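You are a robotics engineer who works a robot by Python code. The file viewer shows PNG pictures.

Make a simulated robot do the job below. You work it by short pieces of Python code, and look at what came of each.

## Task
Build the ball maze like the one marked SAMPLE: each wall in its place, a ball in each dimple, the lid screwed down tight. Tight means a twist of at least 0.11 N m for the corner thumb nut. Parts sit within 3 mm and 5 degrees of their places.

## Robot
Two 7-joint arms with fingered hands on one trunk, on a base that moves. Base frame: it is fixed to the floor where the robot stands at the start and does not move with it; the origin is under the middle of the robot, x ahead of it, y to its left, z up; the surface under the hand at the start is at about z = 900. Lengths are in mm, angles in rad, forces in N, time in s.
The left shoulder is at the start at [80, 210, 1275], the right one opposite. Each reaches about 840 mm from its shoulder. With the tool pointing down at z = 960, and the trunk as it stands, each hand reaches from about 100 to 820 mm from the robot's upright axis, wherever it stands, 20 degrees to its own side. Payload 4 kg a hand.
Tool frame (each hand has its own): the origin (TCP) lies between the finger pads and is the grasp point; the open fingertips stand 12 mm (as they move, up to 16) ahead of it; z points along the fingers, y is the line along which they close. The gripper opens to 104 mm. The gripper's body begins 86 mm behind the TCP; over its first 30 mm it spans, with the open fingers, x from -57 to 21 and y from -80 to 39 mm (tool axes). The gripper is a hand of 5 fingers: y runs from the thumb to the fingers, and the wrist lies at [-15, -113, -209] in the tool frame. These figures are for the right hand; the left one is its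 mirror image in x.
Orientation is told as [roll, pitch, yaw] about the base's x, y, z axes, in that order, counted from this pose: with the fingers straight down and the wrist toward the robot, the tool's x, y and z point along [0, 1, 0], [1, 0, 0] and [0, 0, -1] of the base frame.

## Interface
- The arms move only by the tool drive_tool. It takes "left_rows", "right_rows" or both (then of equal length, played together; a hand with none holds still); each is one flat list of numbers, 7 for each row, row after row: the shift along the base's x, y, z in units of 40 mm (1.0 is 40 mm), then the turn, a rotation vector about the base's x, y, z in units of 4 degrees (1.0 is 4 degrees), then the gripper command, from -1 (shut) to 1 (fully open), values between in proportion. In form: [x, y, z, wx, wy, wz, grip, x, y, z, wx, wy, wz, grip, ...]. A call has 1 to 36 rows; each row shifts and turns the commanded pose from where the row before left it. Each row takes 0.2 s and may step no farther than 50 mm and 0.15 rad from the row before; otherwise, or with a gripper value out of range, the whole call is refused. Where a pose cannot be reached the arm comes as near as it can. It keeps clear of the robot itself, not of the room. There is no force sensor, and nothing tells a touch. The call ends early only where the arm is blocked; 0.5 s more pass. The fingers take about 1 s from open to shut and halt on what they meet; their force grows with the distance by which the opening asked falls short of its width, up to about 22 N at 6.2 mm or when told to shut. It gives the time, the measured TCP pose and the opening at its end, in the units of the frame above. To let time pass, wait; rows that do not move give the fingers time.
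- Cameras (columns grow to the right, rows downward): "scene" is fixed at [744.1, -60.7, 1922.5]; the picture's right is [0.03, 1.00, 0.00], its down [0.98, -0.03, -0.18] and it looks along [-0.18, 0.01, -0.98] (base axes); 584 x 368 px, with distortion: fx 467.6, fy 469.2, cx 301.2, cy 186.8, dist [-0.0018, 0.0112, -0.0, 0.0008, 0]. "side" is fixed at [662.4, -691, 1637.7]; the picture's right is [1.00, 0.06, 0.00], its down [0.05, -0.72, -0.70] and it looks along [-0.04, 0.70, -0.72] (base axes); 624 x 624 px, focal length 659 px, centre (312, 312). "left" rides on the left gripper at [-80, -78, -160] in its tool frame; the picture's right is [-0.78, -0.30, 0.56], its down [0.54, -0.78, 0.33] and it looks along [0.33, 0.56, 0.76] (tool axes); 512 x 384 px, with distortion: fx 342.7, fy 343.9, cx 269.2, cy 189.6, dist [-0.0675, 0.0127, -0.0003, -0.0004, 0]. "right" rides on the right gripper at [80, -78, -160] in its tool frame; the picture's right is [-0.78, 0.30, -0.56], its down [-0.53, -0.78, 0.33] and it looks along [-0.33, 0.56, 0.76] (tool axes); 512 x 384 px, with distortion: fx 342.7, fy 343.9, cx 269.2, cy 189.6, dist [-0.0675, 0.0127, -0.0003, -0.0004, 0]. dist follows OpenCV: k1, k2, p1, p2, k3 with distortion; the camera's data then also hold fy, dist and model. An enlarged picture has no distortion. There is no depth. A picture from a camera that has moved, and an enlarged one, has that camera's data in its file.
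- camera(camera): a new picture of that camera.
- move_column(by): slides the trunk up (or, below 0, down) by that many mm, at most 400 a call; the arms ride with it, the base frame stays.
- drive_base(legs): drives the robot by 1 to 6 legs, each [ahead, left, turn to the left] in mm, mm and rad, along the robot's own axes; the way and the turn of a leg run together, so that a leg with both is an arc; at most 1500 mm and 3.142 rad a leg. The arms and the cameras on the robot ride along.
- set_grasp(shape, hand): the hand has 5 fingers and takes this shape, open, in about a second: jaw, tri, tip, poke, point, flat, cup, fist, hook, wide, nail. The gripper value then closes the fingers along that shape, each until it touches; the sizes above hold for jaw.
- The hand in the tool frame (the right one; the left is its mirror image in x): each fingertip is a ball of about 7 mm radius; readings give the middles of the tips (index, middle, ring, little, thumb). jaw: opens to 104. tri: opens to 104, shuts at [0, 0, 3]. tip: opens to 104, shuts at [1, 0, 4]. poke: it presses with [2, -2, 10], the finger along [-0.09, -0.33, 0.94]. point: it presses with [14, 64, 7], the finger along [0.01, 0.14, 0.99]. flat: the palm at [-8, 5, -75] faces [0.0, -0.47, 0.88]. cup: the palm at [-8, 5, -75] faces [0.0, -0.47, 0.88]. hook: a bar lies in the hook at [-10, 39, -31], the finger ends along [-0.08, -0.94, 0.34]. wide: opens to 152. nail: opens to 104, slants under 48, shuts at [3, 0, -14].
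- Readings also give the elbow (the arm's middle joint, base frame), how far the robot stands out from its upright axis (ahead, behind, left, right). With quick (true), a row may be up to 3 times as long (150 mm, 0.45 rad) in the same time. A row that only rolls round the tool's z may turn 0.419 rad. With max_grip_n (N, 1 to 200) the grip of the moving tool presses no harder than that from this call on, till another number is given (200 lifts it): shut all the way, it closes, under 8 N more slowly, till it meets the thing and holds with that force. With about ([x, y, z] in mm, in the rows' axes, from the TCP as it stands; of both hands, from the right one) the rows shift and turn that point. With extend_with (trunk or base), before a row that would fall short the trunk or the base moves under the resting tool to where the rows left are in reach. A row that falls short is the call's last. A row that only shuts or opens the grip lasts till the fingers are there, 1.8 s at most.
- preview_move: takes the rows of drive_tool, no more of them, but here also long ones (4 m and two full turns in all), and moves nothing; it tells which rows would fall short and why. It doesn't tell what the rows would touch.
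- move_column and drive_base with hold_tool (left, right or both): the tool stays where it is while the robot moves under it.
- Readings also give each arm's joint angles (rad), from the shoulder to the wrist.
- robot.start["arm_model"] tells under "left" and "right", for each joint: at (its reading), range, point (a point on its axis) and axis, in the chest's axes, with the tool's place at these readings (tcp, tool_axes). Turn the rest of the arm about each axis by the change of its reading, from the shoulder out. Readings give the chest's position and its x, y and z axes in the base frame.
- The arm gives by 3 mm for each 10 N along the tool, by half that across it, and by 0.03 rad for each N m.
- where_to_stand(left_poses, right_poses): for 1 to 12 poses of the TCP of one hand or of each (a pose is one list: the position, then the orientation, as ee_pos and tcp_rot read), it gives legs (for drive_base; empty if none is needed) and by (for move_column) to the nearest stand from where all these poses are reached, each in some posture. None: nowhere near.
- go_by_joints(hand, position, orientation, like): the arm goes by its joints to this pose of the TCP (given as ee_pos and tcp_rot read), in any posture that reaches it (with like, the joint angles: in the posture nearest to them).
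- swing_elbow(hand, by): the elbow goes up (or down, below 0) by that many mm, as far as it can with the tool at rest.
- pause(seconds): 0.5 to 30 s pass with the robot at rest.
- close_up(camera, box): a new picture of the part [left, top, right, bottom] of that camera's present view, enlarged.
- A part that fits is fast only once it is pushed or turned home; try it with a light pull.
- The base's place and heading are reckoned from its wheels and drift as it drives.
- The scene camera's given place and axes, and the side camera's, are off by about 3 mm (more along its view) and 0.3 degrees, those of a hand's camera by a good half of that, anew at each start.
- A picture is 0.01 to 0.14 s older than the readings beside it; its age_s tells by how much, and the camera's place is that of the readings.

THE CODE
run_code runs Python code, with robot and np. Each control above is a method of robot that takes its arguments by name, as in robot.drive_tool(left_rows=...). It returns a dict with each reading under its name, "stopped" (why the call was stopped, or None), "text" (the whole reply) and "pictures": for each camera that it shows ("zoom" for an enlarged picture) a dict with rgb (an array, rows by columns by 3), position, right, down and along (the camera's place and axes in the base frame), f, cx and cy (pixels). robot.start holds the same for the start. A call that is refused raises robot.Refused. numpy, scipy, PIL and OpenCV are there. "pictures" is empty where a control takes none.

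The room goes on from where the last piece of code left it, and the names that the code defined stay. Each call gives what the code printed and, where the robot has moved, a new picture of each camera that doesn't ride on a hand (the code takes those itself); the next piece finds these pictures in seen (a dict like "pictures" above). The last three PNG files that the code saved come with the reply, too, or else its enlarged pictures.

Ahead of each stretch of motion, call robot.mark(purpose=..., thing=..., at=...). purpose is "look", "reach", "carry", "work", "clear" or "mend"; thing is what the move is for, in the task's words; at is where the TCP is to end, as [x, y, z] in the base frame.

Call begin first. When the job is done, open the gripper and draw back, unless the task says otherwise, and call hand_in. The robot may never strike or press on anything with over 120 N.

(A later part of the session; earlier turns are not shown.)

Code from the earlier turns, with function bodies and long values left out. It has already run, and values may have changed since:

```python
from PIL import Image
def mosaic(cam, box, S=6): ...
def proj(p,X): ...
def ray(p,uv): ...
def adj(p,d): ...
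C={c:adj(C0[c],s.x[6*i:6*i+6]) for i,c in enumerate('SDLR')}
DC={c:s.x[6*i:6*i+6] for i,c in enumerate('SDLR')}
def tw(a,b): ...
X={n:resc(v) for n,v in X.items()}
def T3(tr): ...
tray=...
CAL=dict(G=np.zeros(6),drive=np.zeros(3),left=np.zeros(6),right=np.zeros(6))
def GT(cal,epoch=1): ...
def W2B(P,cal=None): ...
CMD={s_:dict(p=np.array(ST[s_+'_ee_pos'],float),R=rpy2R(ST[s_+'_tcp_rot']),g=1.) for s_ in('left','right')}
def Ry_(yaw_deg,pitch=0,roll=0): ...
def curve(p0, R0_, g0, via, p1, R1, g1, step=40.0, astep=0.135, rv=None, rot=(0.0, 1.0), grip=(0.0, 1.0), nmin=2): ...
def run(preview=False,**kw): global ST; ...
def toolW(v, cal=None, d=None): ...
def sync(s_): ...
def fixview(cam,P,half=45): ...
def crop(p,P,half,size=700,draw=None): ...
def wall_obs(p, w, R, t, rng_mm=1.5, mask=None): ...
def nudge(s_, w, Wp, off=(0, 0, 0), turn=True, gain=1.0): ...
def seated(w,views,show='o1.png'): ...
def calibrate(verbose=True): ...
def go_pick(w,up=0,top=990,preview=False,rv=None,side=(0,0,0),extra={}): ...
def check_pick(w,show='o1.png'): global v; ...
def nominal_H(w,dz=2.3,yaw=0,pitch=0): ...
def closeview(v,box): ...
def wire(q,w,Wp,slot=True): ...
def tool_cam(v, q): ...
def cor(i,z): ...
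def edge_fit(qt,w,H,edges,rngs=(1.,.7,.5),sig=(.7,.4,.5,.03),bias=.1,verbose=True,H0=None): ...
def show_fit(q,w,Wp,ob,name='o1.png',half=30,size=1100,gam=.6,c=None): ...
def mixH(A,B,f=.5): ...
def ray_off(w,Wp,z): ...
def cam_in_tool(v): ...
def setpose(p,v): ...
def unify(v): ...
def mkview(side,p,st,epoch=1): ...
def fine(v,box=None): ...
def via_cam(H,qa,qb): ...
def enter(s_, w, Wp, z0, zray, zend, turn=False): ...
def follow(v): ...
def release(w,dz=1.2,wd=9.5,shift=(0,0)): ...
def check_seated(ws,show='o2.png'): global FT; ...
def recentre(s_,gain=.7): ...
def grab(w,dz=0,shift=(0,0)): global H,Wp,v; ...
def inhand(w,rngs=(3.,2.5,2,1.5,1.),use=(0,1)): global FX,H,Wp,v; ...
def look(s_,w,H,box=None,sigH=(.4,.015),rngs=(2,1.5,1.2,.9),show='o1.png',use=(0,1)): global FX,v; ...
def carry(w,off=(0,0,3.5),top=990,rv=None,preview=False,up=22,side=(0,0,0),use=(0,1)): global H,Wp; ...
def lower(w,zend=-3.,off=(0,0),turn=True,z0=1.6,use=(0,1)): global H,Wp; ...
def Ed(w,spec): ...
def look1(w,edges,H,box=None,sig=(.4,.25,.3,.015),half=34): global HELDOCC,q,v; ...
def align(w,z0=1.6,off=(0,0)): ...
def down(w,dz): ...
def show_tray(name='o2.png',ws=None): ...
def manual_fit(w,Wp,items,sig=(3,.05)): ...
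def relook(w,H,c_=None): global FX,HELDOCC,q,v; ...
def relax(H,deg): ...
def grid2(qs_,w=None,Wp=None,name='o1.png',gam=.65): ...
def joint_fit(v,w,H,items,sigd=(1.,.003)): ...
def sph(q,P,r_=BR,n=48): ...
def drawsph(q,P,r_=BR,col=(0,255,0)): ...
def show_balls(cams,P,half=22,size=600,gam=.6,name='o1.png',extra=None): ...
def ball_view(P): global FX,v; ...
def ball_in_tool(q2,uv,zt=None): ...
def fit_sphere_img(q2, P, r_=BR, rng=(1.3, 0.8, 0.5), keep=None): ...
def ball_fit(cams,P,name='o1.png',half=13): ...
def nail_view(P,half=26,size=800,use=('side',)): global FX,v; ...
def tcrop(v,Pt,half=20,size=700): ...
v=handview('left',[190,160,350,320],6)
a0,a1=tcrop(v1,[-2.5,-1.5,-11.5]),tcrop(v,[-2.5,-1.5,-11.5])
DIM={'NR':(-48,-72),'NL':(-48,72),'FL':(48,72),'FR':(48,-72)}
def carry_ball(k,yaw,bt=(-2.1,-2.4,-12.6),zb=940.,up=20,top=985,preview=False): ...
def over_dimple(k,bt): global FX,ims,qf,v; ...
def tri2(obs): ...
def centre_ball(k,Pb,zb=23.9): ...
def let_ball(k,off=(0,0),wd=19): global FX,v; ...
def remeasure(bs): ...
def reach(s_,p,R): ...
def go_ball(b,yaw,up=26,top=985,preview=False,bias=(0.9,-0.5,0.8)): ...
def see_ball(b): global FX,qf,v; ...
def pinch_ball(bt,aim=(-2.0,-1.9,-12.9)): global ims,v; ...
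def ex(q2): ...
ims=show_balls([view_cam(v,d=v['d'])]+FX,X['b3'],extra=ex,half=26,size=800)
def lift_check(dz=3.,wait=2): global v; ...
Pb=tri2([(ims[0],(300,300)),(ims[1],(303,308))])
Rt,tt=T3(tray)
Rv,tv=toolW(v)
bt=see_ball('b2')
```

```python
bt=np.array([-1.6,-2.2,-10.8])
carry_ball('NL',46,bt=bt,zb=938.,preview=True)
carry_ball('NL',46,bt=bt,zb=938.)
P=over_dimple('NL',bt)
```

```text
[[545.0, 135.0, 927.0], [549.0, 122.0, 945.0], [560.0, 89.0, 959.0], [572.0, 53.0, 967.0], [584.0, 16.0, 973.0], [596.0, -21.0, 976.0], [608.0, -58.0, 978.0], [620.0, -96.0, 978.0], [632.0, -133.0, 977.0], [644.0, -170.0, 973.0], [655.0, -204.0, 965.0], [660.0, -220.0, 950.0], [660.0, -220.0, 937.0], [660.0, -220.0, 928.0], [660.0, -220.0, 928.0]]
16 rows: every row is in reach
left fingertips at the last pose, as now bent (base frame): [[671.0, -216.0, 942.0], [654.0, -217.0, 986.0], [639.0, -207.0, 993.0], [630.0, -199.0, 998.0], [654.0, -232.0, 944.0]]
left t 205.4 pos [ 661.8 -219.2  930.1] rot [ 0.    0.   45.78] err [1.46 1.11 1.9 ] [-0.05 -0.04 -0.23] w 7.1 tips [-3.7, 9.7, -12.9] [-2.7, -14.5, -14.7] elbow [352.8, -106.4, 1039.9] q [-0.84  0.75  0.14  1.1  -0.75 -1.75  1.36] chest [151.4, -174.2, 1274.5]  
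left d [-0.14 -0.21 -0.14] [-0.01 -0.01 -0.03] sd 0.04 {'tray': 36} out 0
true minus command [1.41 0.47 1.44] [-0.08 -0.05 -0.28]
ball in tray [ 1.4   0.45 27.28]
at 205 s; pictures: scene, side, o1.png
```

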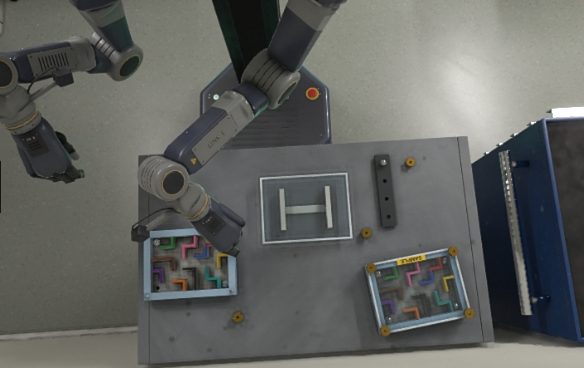

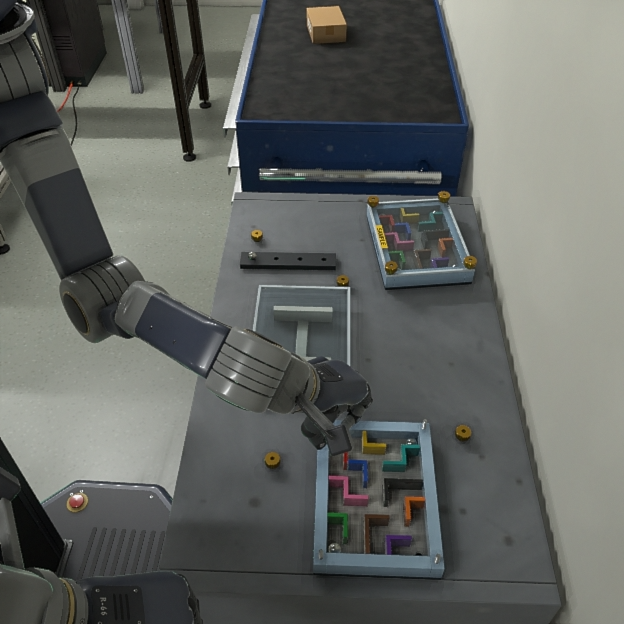

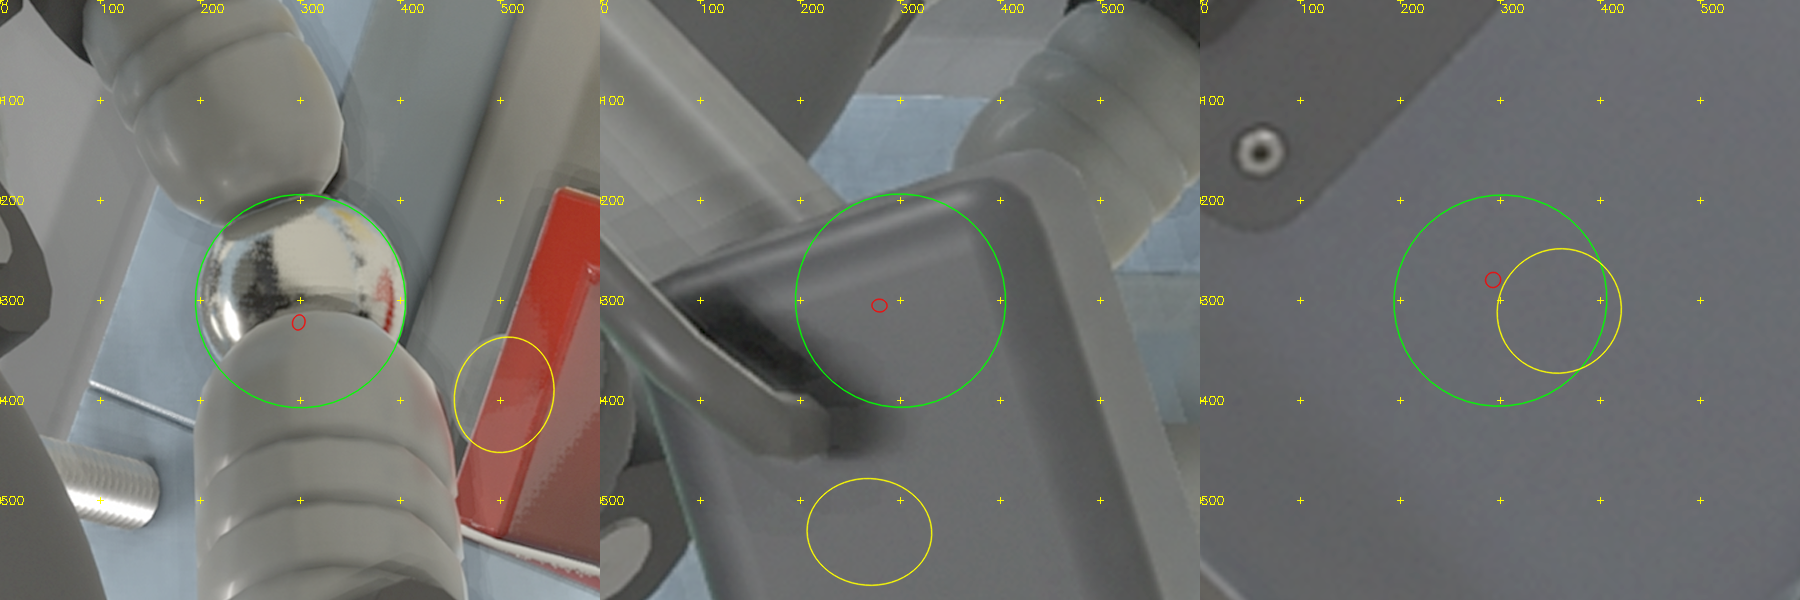

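```python
centre_ball('NL',P,zb=23.5); let_ball('NL')
```

```text
left t 206.1 pos [ 660.1 -220.9  926.2] rot [ 0.    0.   45.78] err [ 1.14 -0.11  1.78] [-0.05 -0.04 -0.23] w 7.1 tips [-3.7, 9.7, -12.9] [-2.7, -14.5, -14.7] elbow [352.8, -103.0, 1040.0] q [-0.84  0.74  0.14  1.1  -0.75 -1.74  1.37] chest [151.4, -174.2, 1274.5]  
left t 207.8 pos [ 660.1 -220.9  926.4] rot [ 0.    0.   45.78] err [ 1.14 -0.11  1.98] [-0.05 -0.04 -0.23] w 19.9 tips [-2.6, 16.5, -13.9] [-3.0, -17.0, -15.2] elbow [352.8, -103.0, 1040.0] q [-0.84  0.74  0.14  1.1  -0.75 -1.74  1.37] chest [151.4, -174.3, 1274.5]
at 208 s; pictures: scene, side, o1.png
```

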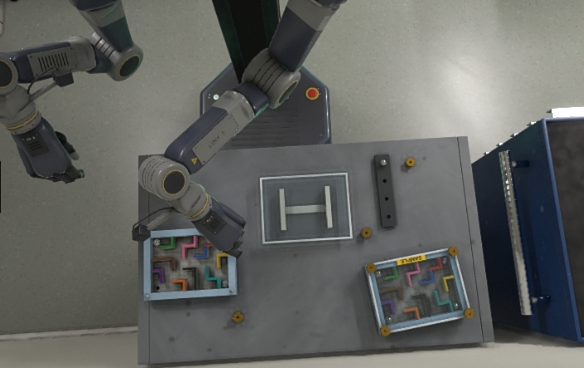

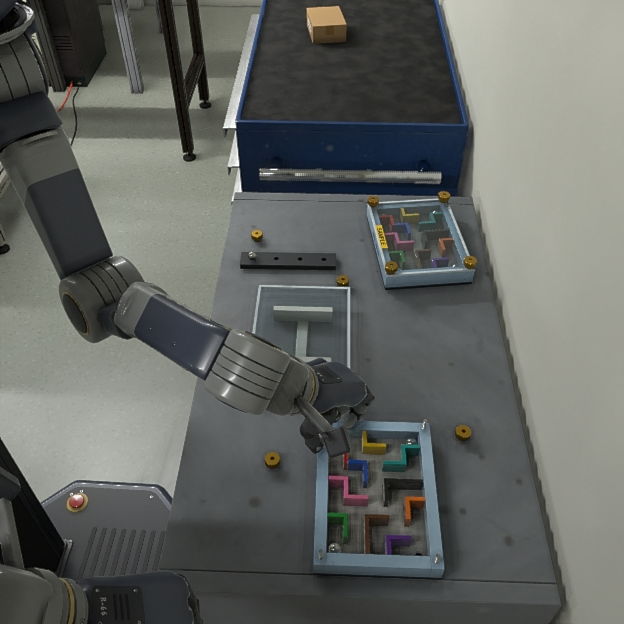

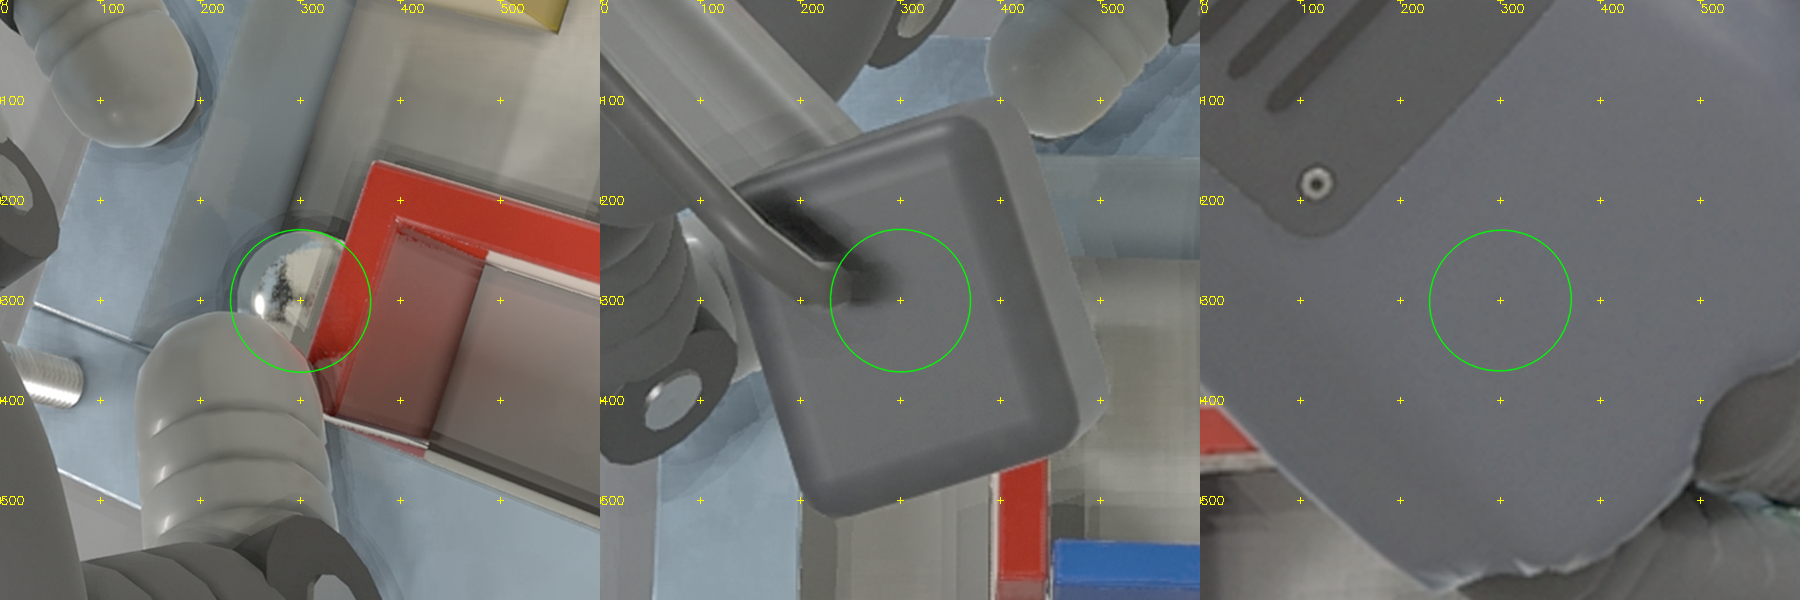

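```python
cam_=fixview('side',X['b1']); Pa,=ball_fit([cam_],X['b1'],name='tmp.png'); o,d=ray(cam_,proj(cam_,Pa)[0]); Pn=o+d*(916-o[2])/d[2]; print(Pn-X['b1']); X['b1']=Pn
go_ball('b1',4,preview=True)
go_ball('b1',4,bias=(0.9,0,0.8)); bt=see_ball('b1')
```

```text
n 50 rms 0.2237787277814937
[-1.23 -1.59  0.  ]
16 rows: every row is in reach
left fingertips at the last pose, as now bent (base frame): [[525.0, 132.0, 921.0], [503.0, 142.0, 954.0], [498.0, 157.0, 963.0], [496.0, 169.0, 969.0], [491.0, 130.0, 922.0]]
left t 211.4 pos [507.5 133.2 907.3] rot [-0.4   0.17  3.72] err [1.23 0.37 1.  ] [-0.46  0.1  -0.28] w 24.2 tips [-2.3, 19.1, -14.0] [-3.4, -20.1, -15.0] elbow [141.6, 40.3, 988.7] q [-0.18 -0.24  0.64  2.15  0.36 -1.34 -0.31] chest [150.1, -173.0, 1274.4]  
true minus command [1.58 0.08 1.07] [-0.44  0.1  -0.19]
n 57 rms 0.2885949312875992
ball in tool [ -1.7   -2.37 -10.01]
at 211 s; pictures: scene, side, tmp.png, o1.png
```

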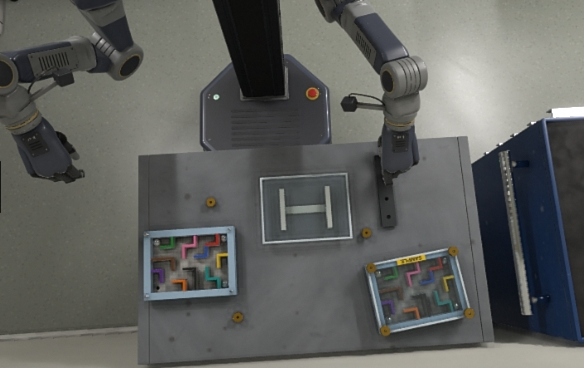

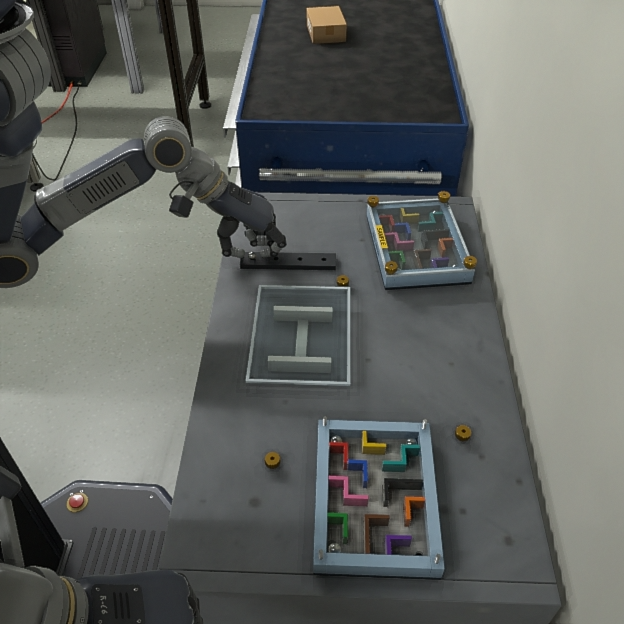

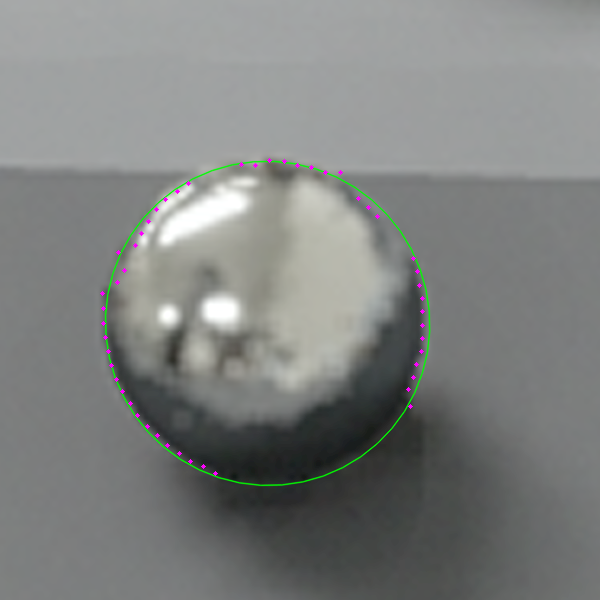

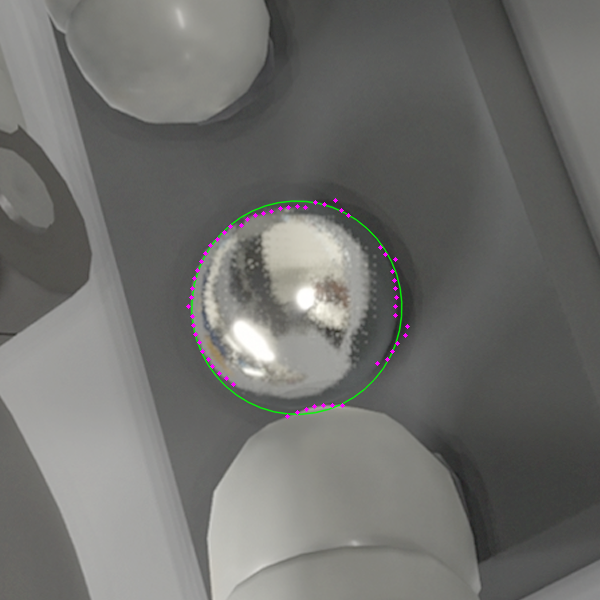

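```python
pinch_ball(bt+[.15,0,0],aim=(-1.6,-1.8,-12.4))
lift_check(3.5,2)
Image.fromarray((255*(np.hstack([a0['rgb'],tcrop(v,[-2.5,-1.5,-11.5])['rgb']])/255.)**.6).astype(np.uint8)).save('o1.png')
```

```text
left t 214.2 pos [506.9 132.5 904.5] rot [-0.29  0.29  3.84] err [ 1.2  -0.34  0.59] [-0.35  0.23 -0.17] w 8.1 tips [-3.7, 10.1, -13.8] [-3.3, -12.1, -14.8] elbow [138.6, 41.6, 990.9] q [-0.18 -0.25  0.64  2.14  0.36 -1.32 -0.3 ] chest [150.0, -173.0, 1274.4]  
true minus command [ 1.53 -0.43  0.39] [-0.39  0.19 -0.13]
left t 214.9 pos [507.6 133.7 908. ] rot [-0.29  0.06  3.72] err [1.9  0.86 0.59] [-0.34 -0.   -0.28] w 8.1 tips [-3.7, 10.1, -13.8] [-3.3, -12.1, -14.8] elbow [138.3, 40.4, 988.8] q [-0.18 -0.24  0.64  2.15  0.36 -1.34 -0.31] chest [150.1, -173.0, 1274.4]
at 215 s; pictures: scene, side, o2.png, o1.png
```

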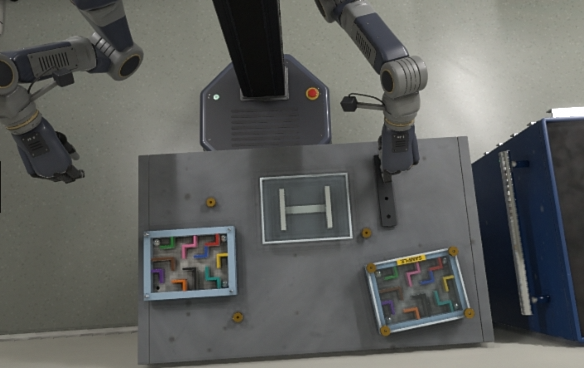

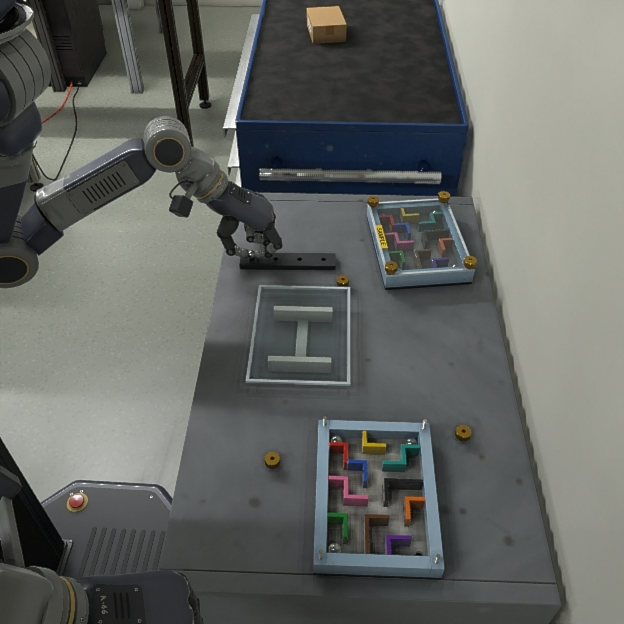

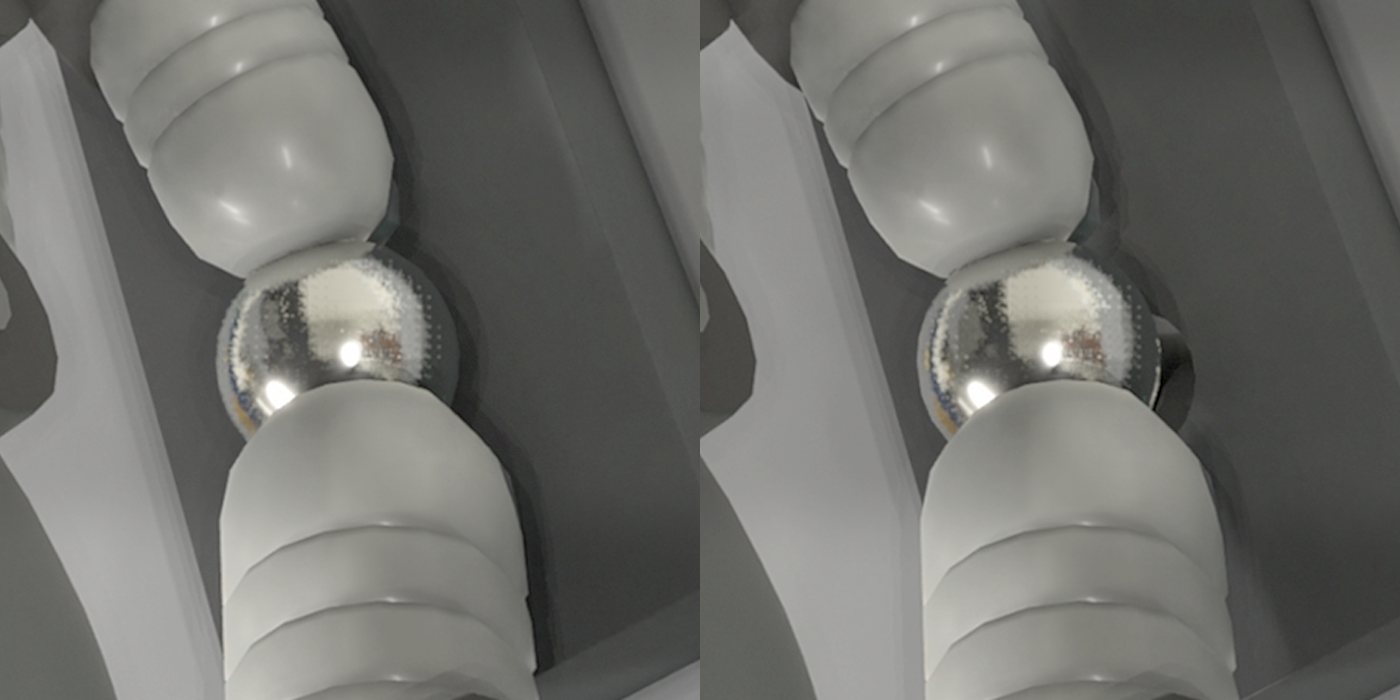

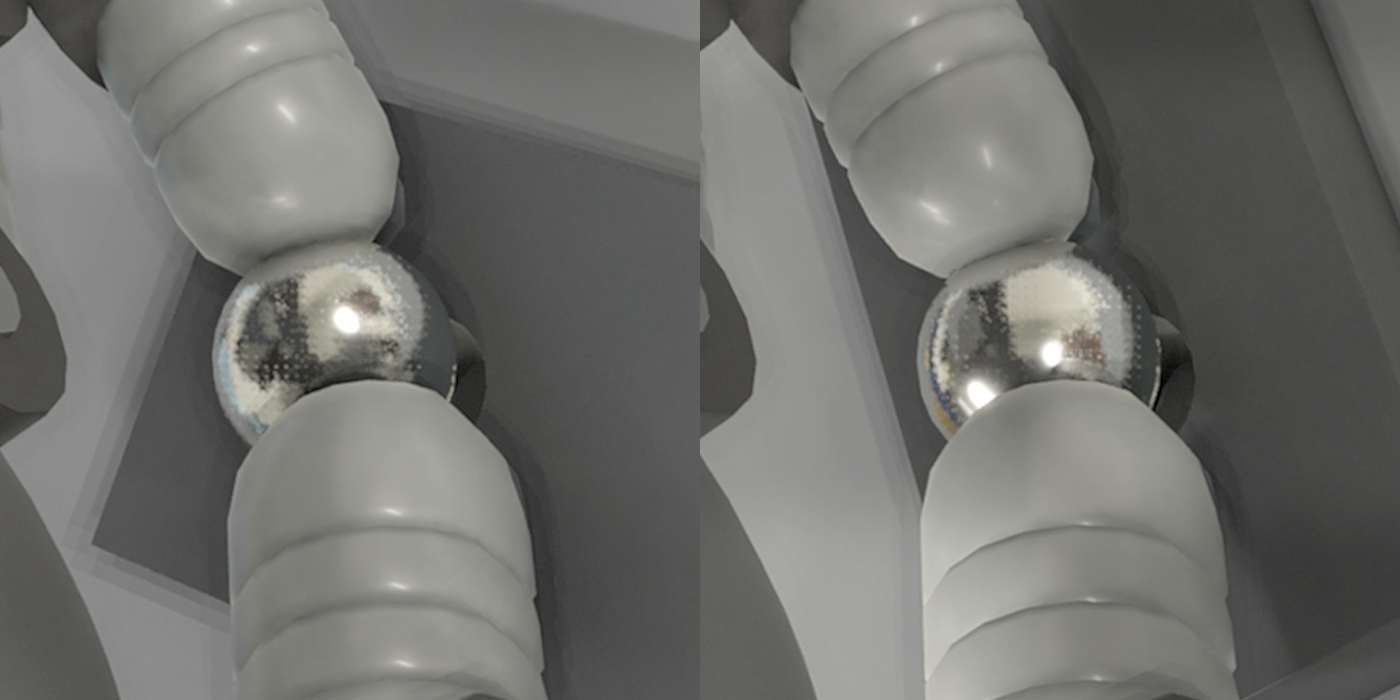

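```python
bt=np.array([-1.4,-1.8,-11.2])
Rg,_=GT(CAL); Rw=Ry_(5); p=W2B(np.r_[tw(*DIM['FR']),957.]-Rw@bt); R=Rg.T@Rw; c=CMD['left']; a=c['p']+[0,0,20]
way=[(a,c['R'],-1,2)]+curve(a,c['R'],-1,[np.r_[a[:2],985],np.r_[p[:2],1000]],p,R,-1,step=42,rot=(.05,.9))+[(p,R,-1,2)]
print(np.array([w_[0] for w_ in way]).round(0).tolist()); run(left=way,preview=True)
```

```text
[[506.0, 133.0, 927.0], [514.0, 118.0, 944.0], [531.0, 84.0, 956.0], [549.0, 49.0, 963.0], [568.0, 13.0, 969.0], [586.0, -23.0, 973.0], [605.0, -60.0, 976.0], [624.0, -96.0, 978.0], [642.0, -132.0, 979.0], [661.0, -168.0, 980.0], [680.0, -205.0, 979.0], [698.0, -241.0, 978.0], [717.0, -277.0, 975.0], [736.0, -313.0, 970.0], [753.0, -347.0, 962.0], [761.0, -363.0, 947.0], [761.0, -363.0, 947.0]]
19 rows: every row is in reach
left fingertips at the last pose, as now bent (base frame): [[773.0, -366.0, 961.0], [759.0, -354.0, 1004.0], [756.0, -338.0, 1011.0], [753.0, -326.0, 1016.0], [750.0, -367.0, 962.0]]
at 215 s; pictures: scene, side
```

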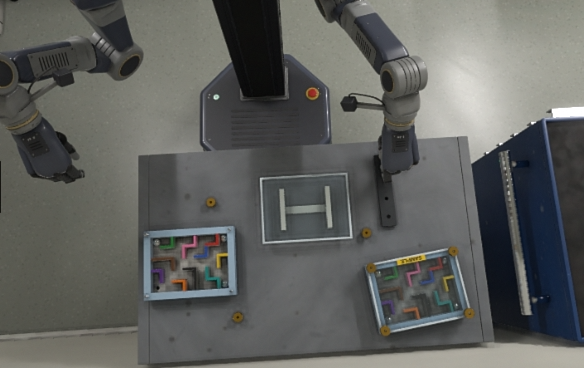

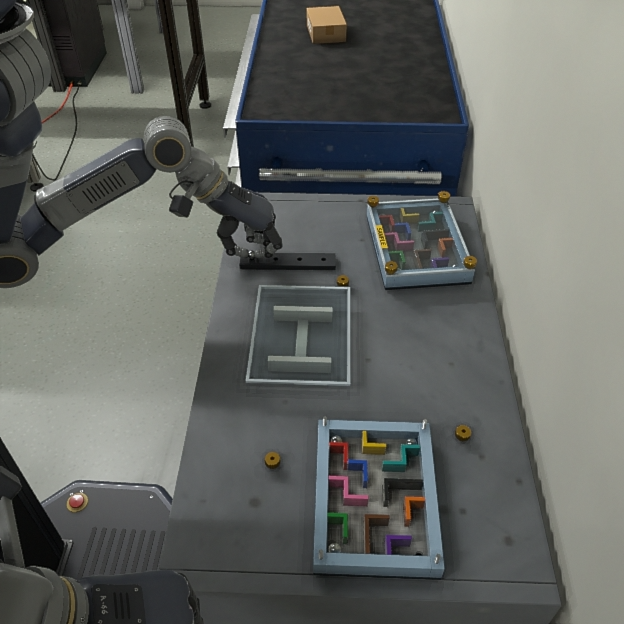

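```python
robot.mark(purpose='carry',thing='ball',at=(p-[0,0,21]).round(1).tolist()); run(left=way)
P=over_dimple('FR',bt)
```

```text
left t 219.6 pos [ 763.7 -361.2  947.9] rot [-0.11 -0.17  4.47] err [2.29 1.69 1.29] [-0.15 -0.22 -0.54] w 7.7 tips [-2.8, 10.0, -12.7] [-3.3, -12.1, -14.8] elbow [423.9, -151.3, 1146.0] q [-0.77  1.19  0.07  0.36 -0.58 -1.12  0.94] chest [152.0, -174.4, 1274.7]  
left d [-0.85 -0.18 -0.39] [ 0.    0.01 -0.  ] sd 0.07 {'tray': 21} out 0
true minus command [1.09 0.99 0.99] [-0.16 -0.16 -0.56]
ball in tray [ 1.07  1.02 45.83]
at 220 s; pictures: scene, side, o1.png
```

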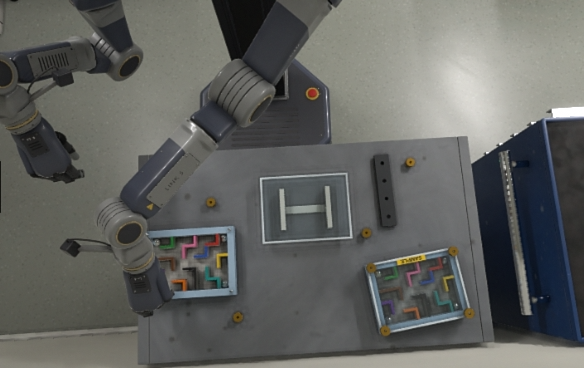

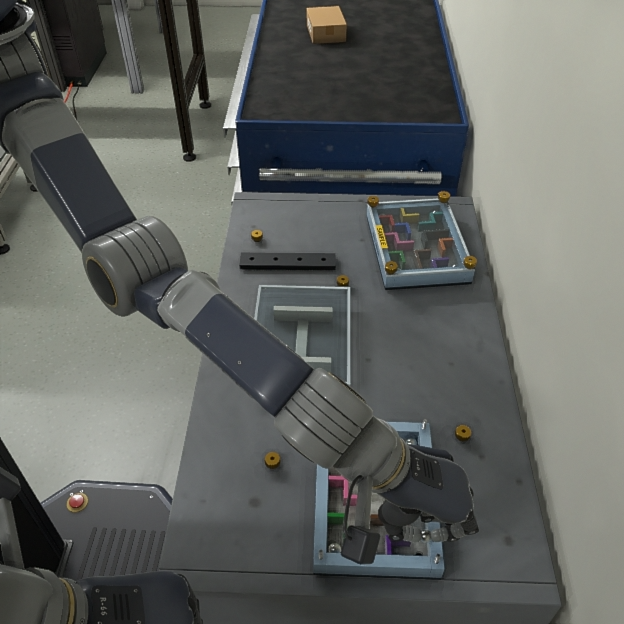

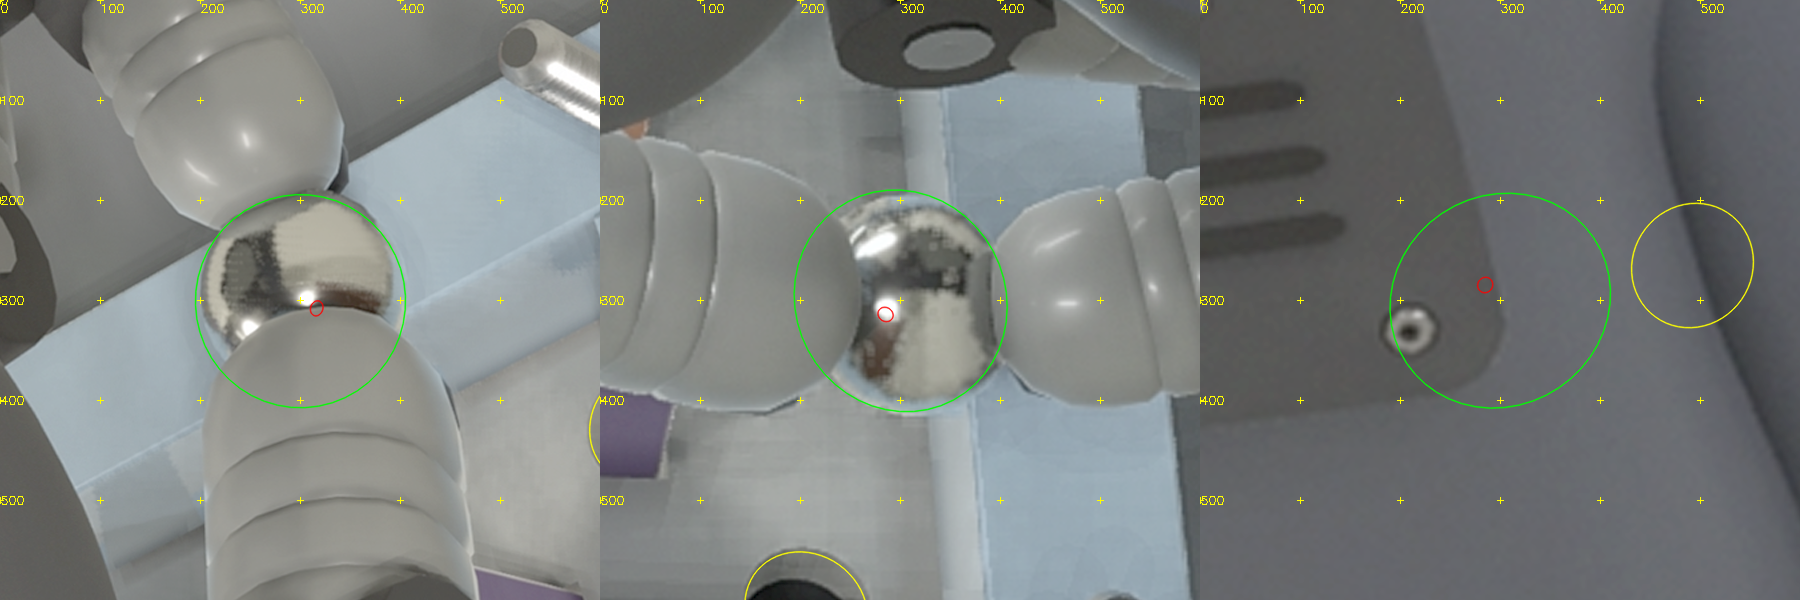

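```python
Pb=tri2([(ims[0],(298,296)),(ims[1],(308,304))]); Rt,tt=T3(tray); print(Rt.T@(Pb-tt)-np.r_[DIM['FR'],0]); Rv,tv=toolW(v); bt=Rv.T@(Pb-tv); print(bt)
c=CMD['left']; p=c['p']+GT(CAL)[0].T@(Rt@np.r_[DIM['FR'],23.8]+tt-Pb); R=c['R']
robot.mark(purpose='carry',thing='ball',at=p.round(1).tolist()); run(left=[(p+[0,0,8],R,-1,1),(p,R,-1,1),(p,R,-1,2)])
P=over_dimple('FR',bt)
```

```text
miss [np.float64(0.16), np.float64(0.16)]
[ 1.64  1.17 45.34]
[ -1.28  -1.22 -10.71]
left t 220.6 pos [ 761.  -362.4  926.3] rot [-0.11 -0.17  4.53] err [1.22 1.68 1.23] [-0.15 -0.22 -0.48] w 7.6 tips [-2.8, 10.0, -12.7] [-4.0, -12.6, -15.4] elbow [423.9, -151.3, 1146.0] q [-0.77  1.18  0.06  0.3  -0.59 -1.07  0.99] chest [152.0, -174.5, 1274.7]  
left d [-0.01 -0.14 -0.07] [ 0.    0.   -0.01] sd 0.04 {'tray': 15} out 0
true minus command [1.65 0.86 1.34] [-0.18 -0.17 -0.47]
ball in tray [ 0.55 -0.14 24.15]
at 221 s; pictures: scene, side, o1.png
```

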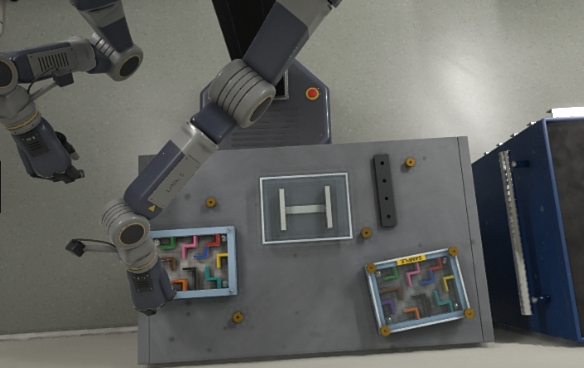

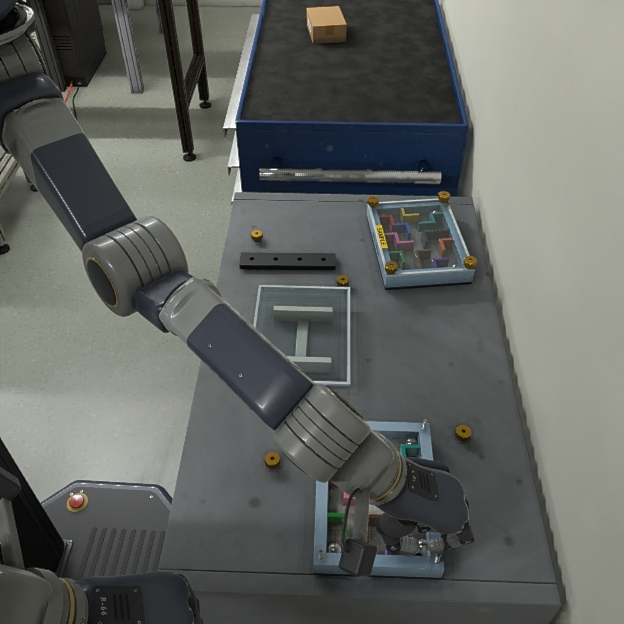

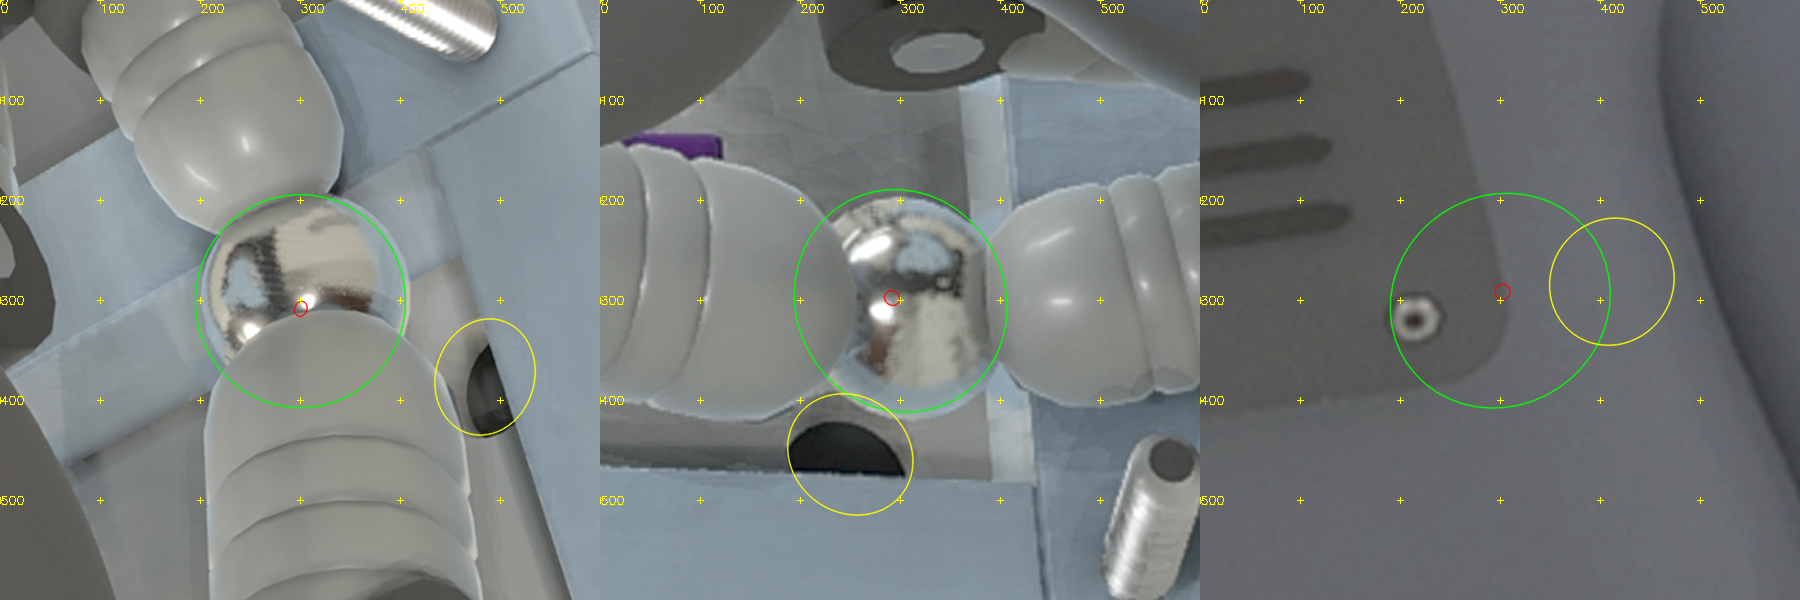

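```python
let_ball('FR',(0.7,-0.4))
```

```text
left t 222.7 pos [ 760.4 -362.8  925. ] rot [-0.11 -0.17  4.53] err [ 1.33  0.9  -0.07] [-0.15 -0.22 -0.48] w 18.7 tips [-2.4, 17.1, -13.6] [-3.1, -17.1, -14.9] elbow [419.3, -152.3, 1141.8] q [-0.77  1.18  0.06  0.3  -0.58 -1.07  0.99] chest [152.0, -174.5, 1274.7]
at 223 s; pictures: scene, side, o1.png
```

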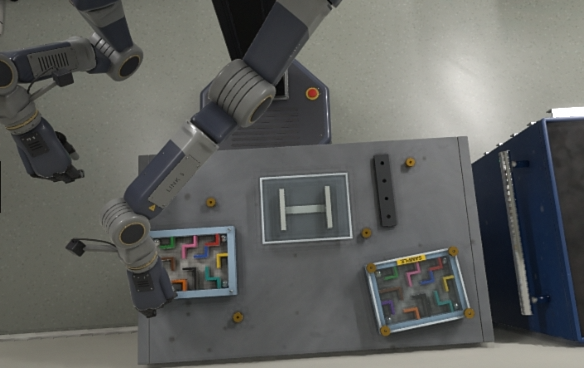

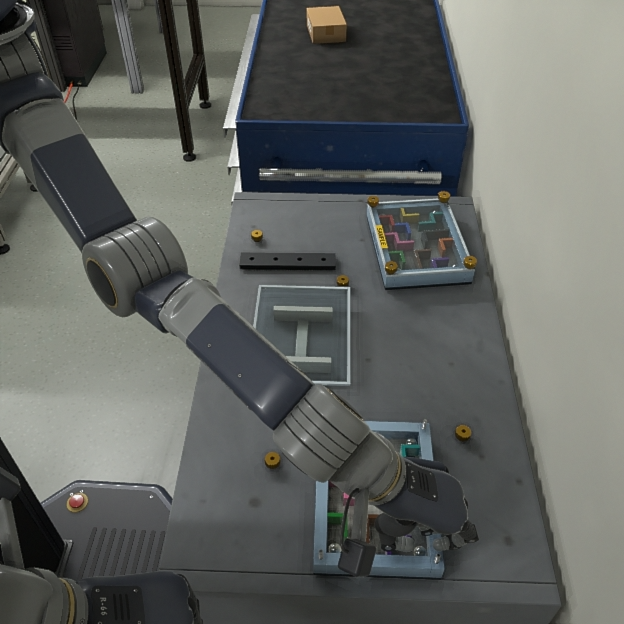

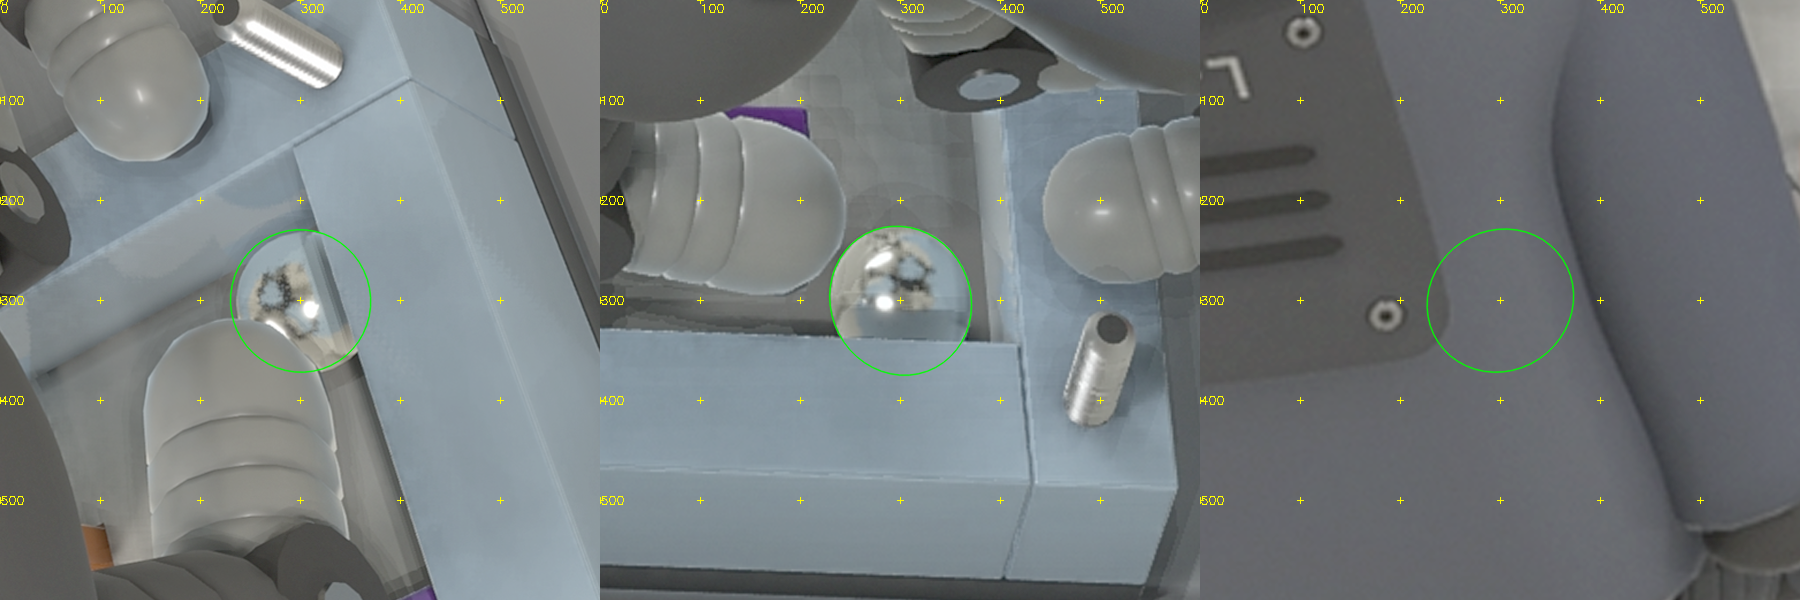

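```python
print(C.keys())
LS=adj(mosaic('scene',[252,165,362,252]),DC['S'])
cl=np.mean([X[k] for k in('l_fm','l_fp','l_np','l_nm')],0)
q2=crop(LS,cl,110,1400); q2['rgb']=(255*(q2['rgb']/255.)**.8).astype(np.uint8); Image.fromarray(q2['rgb']).save('o1.png')
q3=crop(C['D'],cl,110,1400); Image.fromarray(q3['rgb']).save('o2.png')
```

```text
dict_keys(['S', 'D', 'L', 'R'])
at 223 s; pictures: o1.png, o2.png
```

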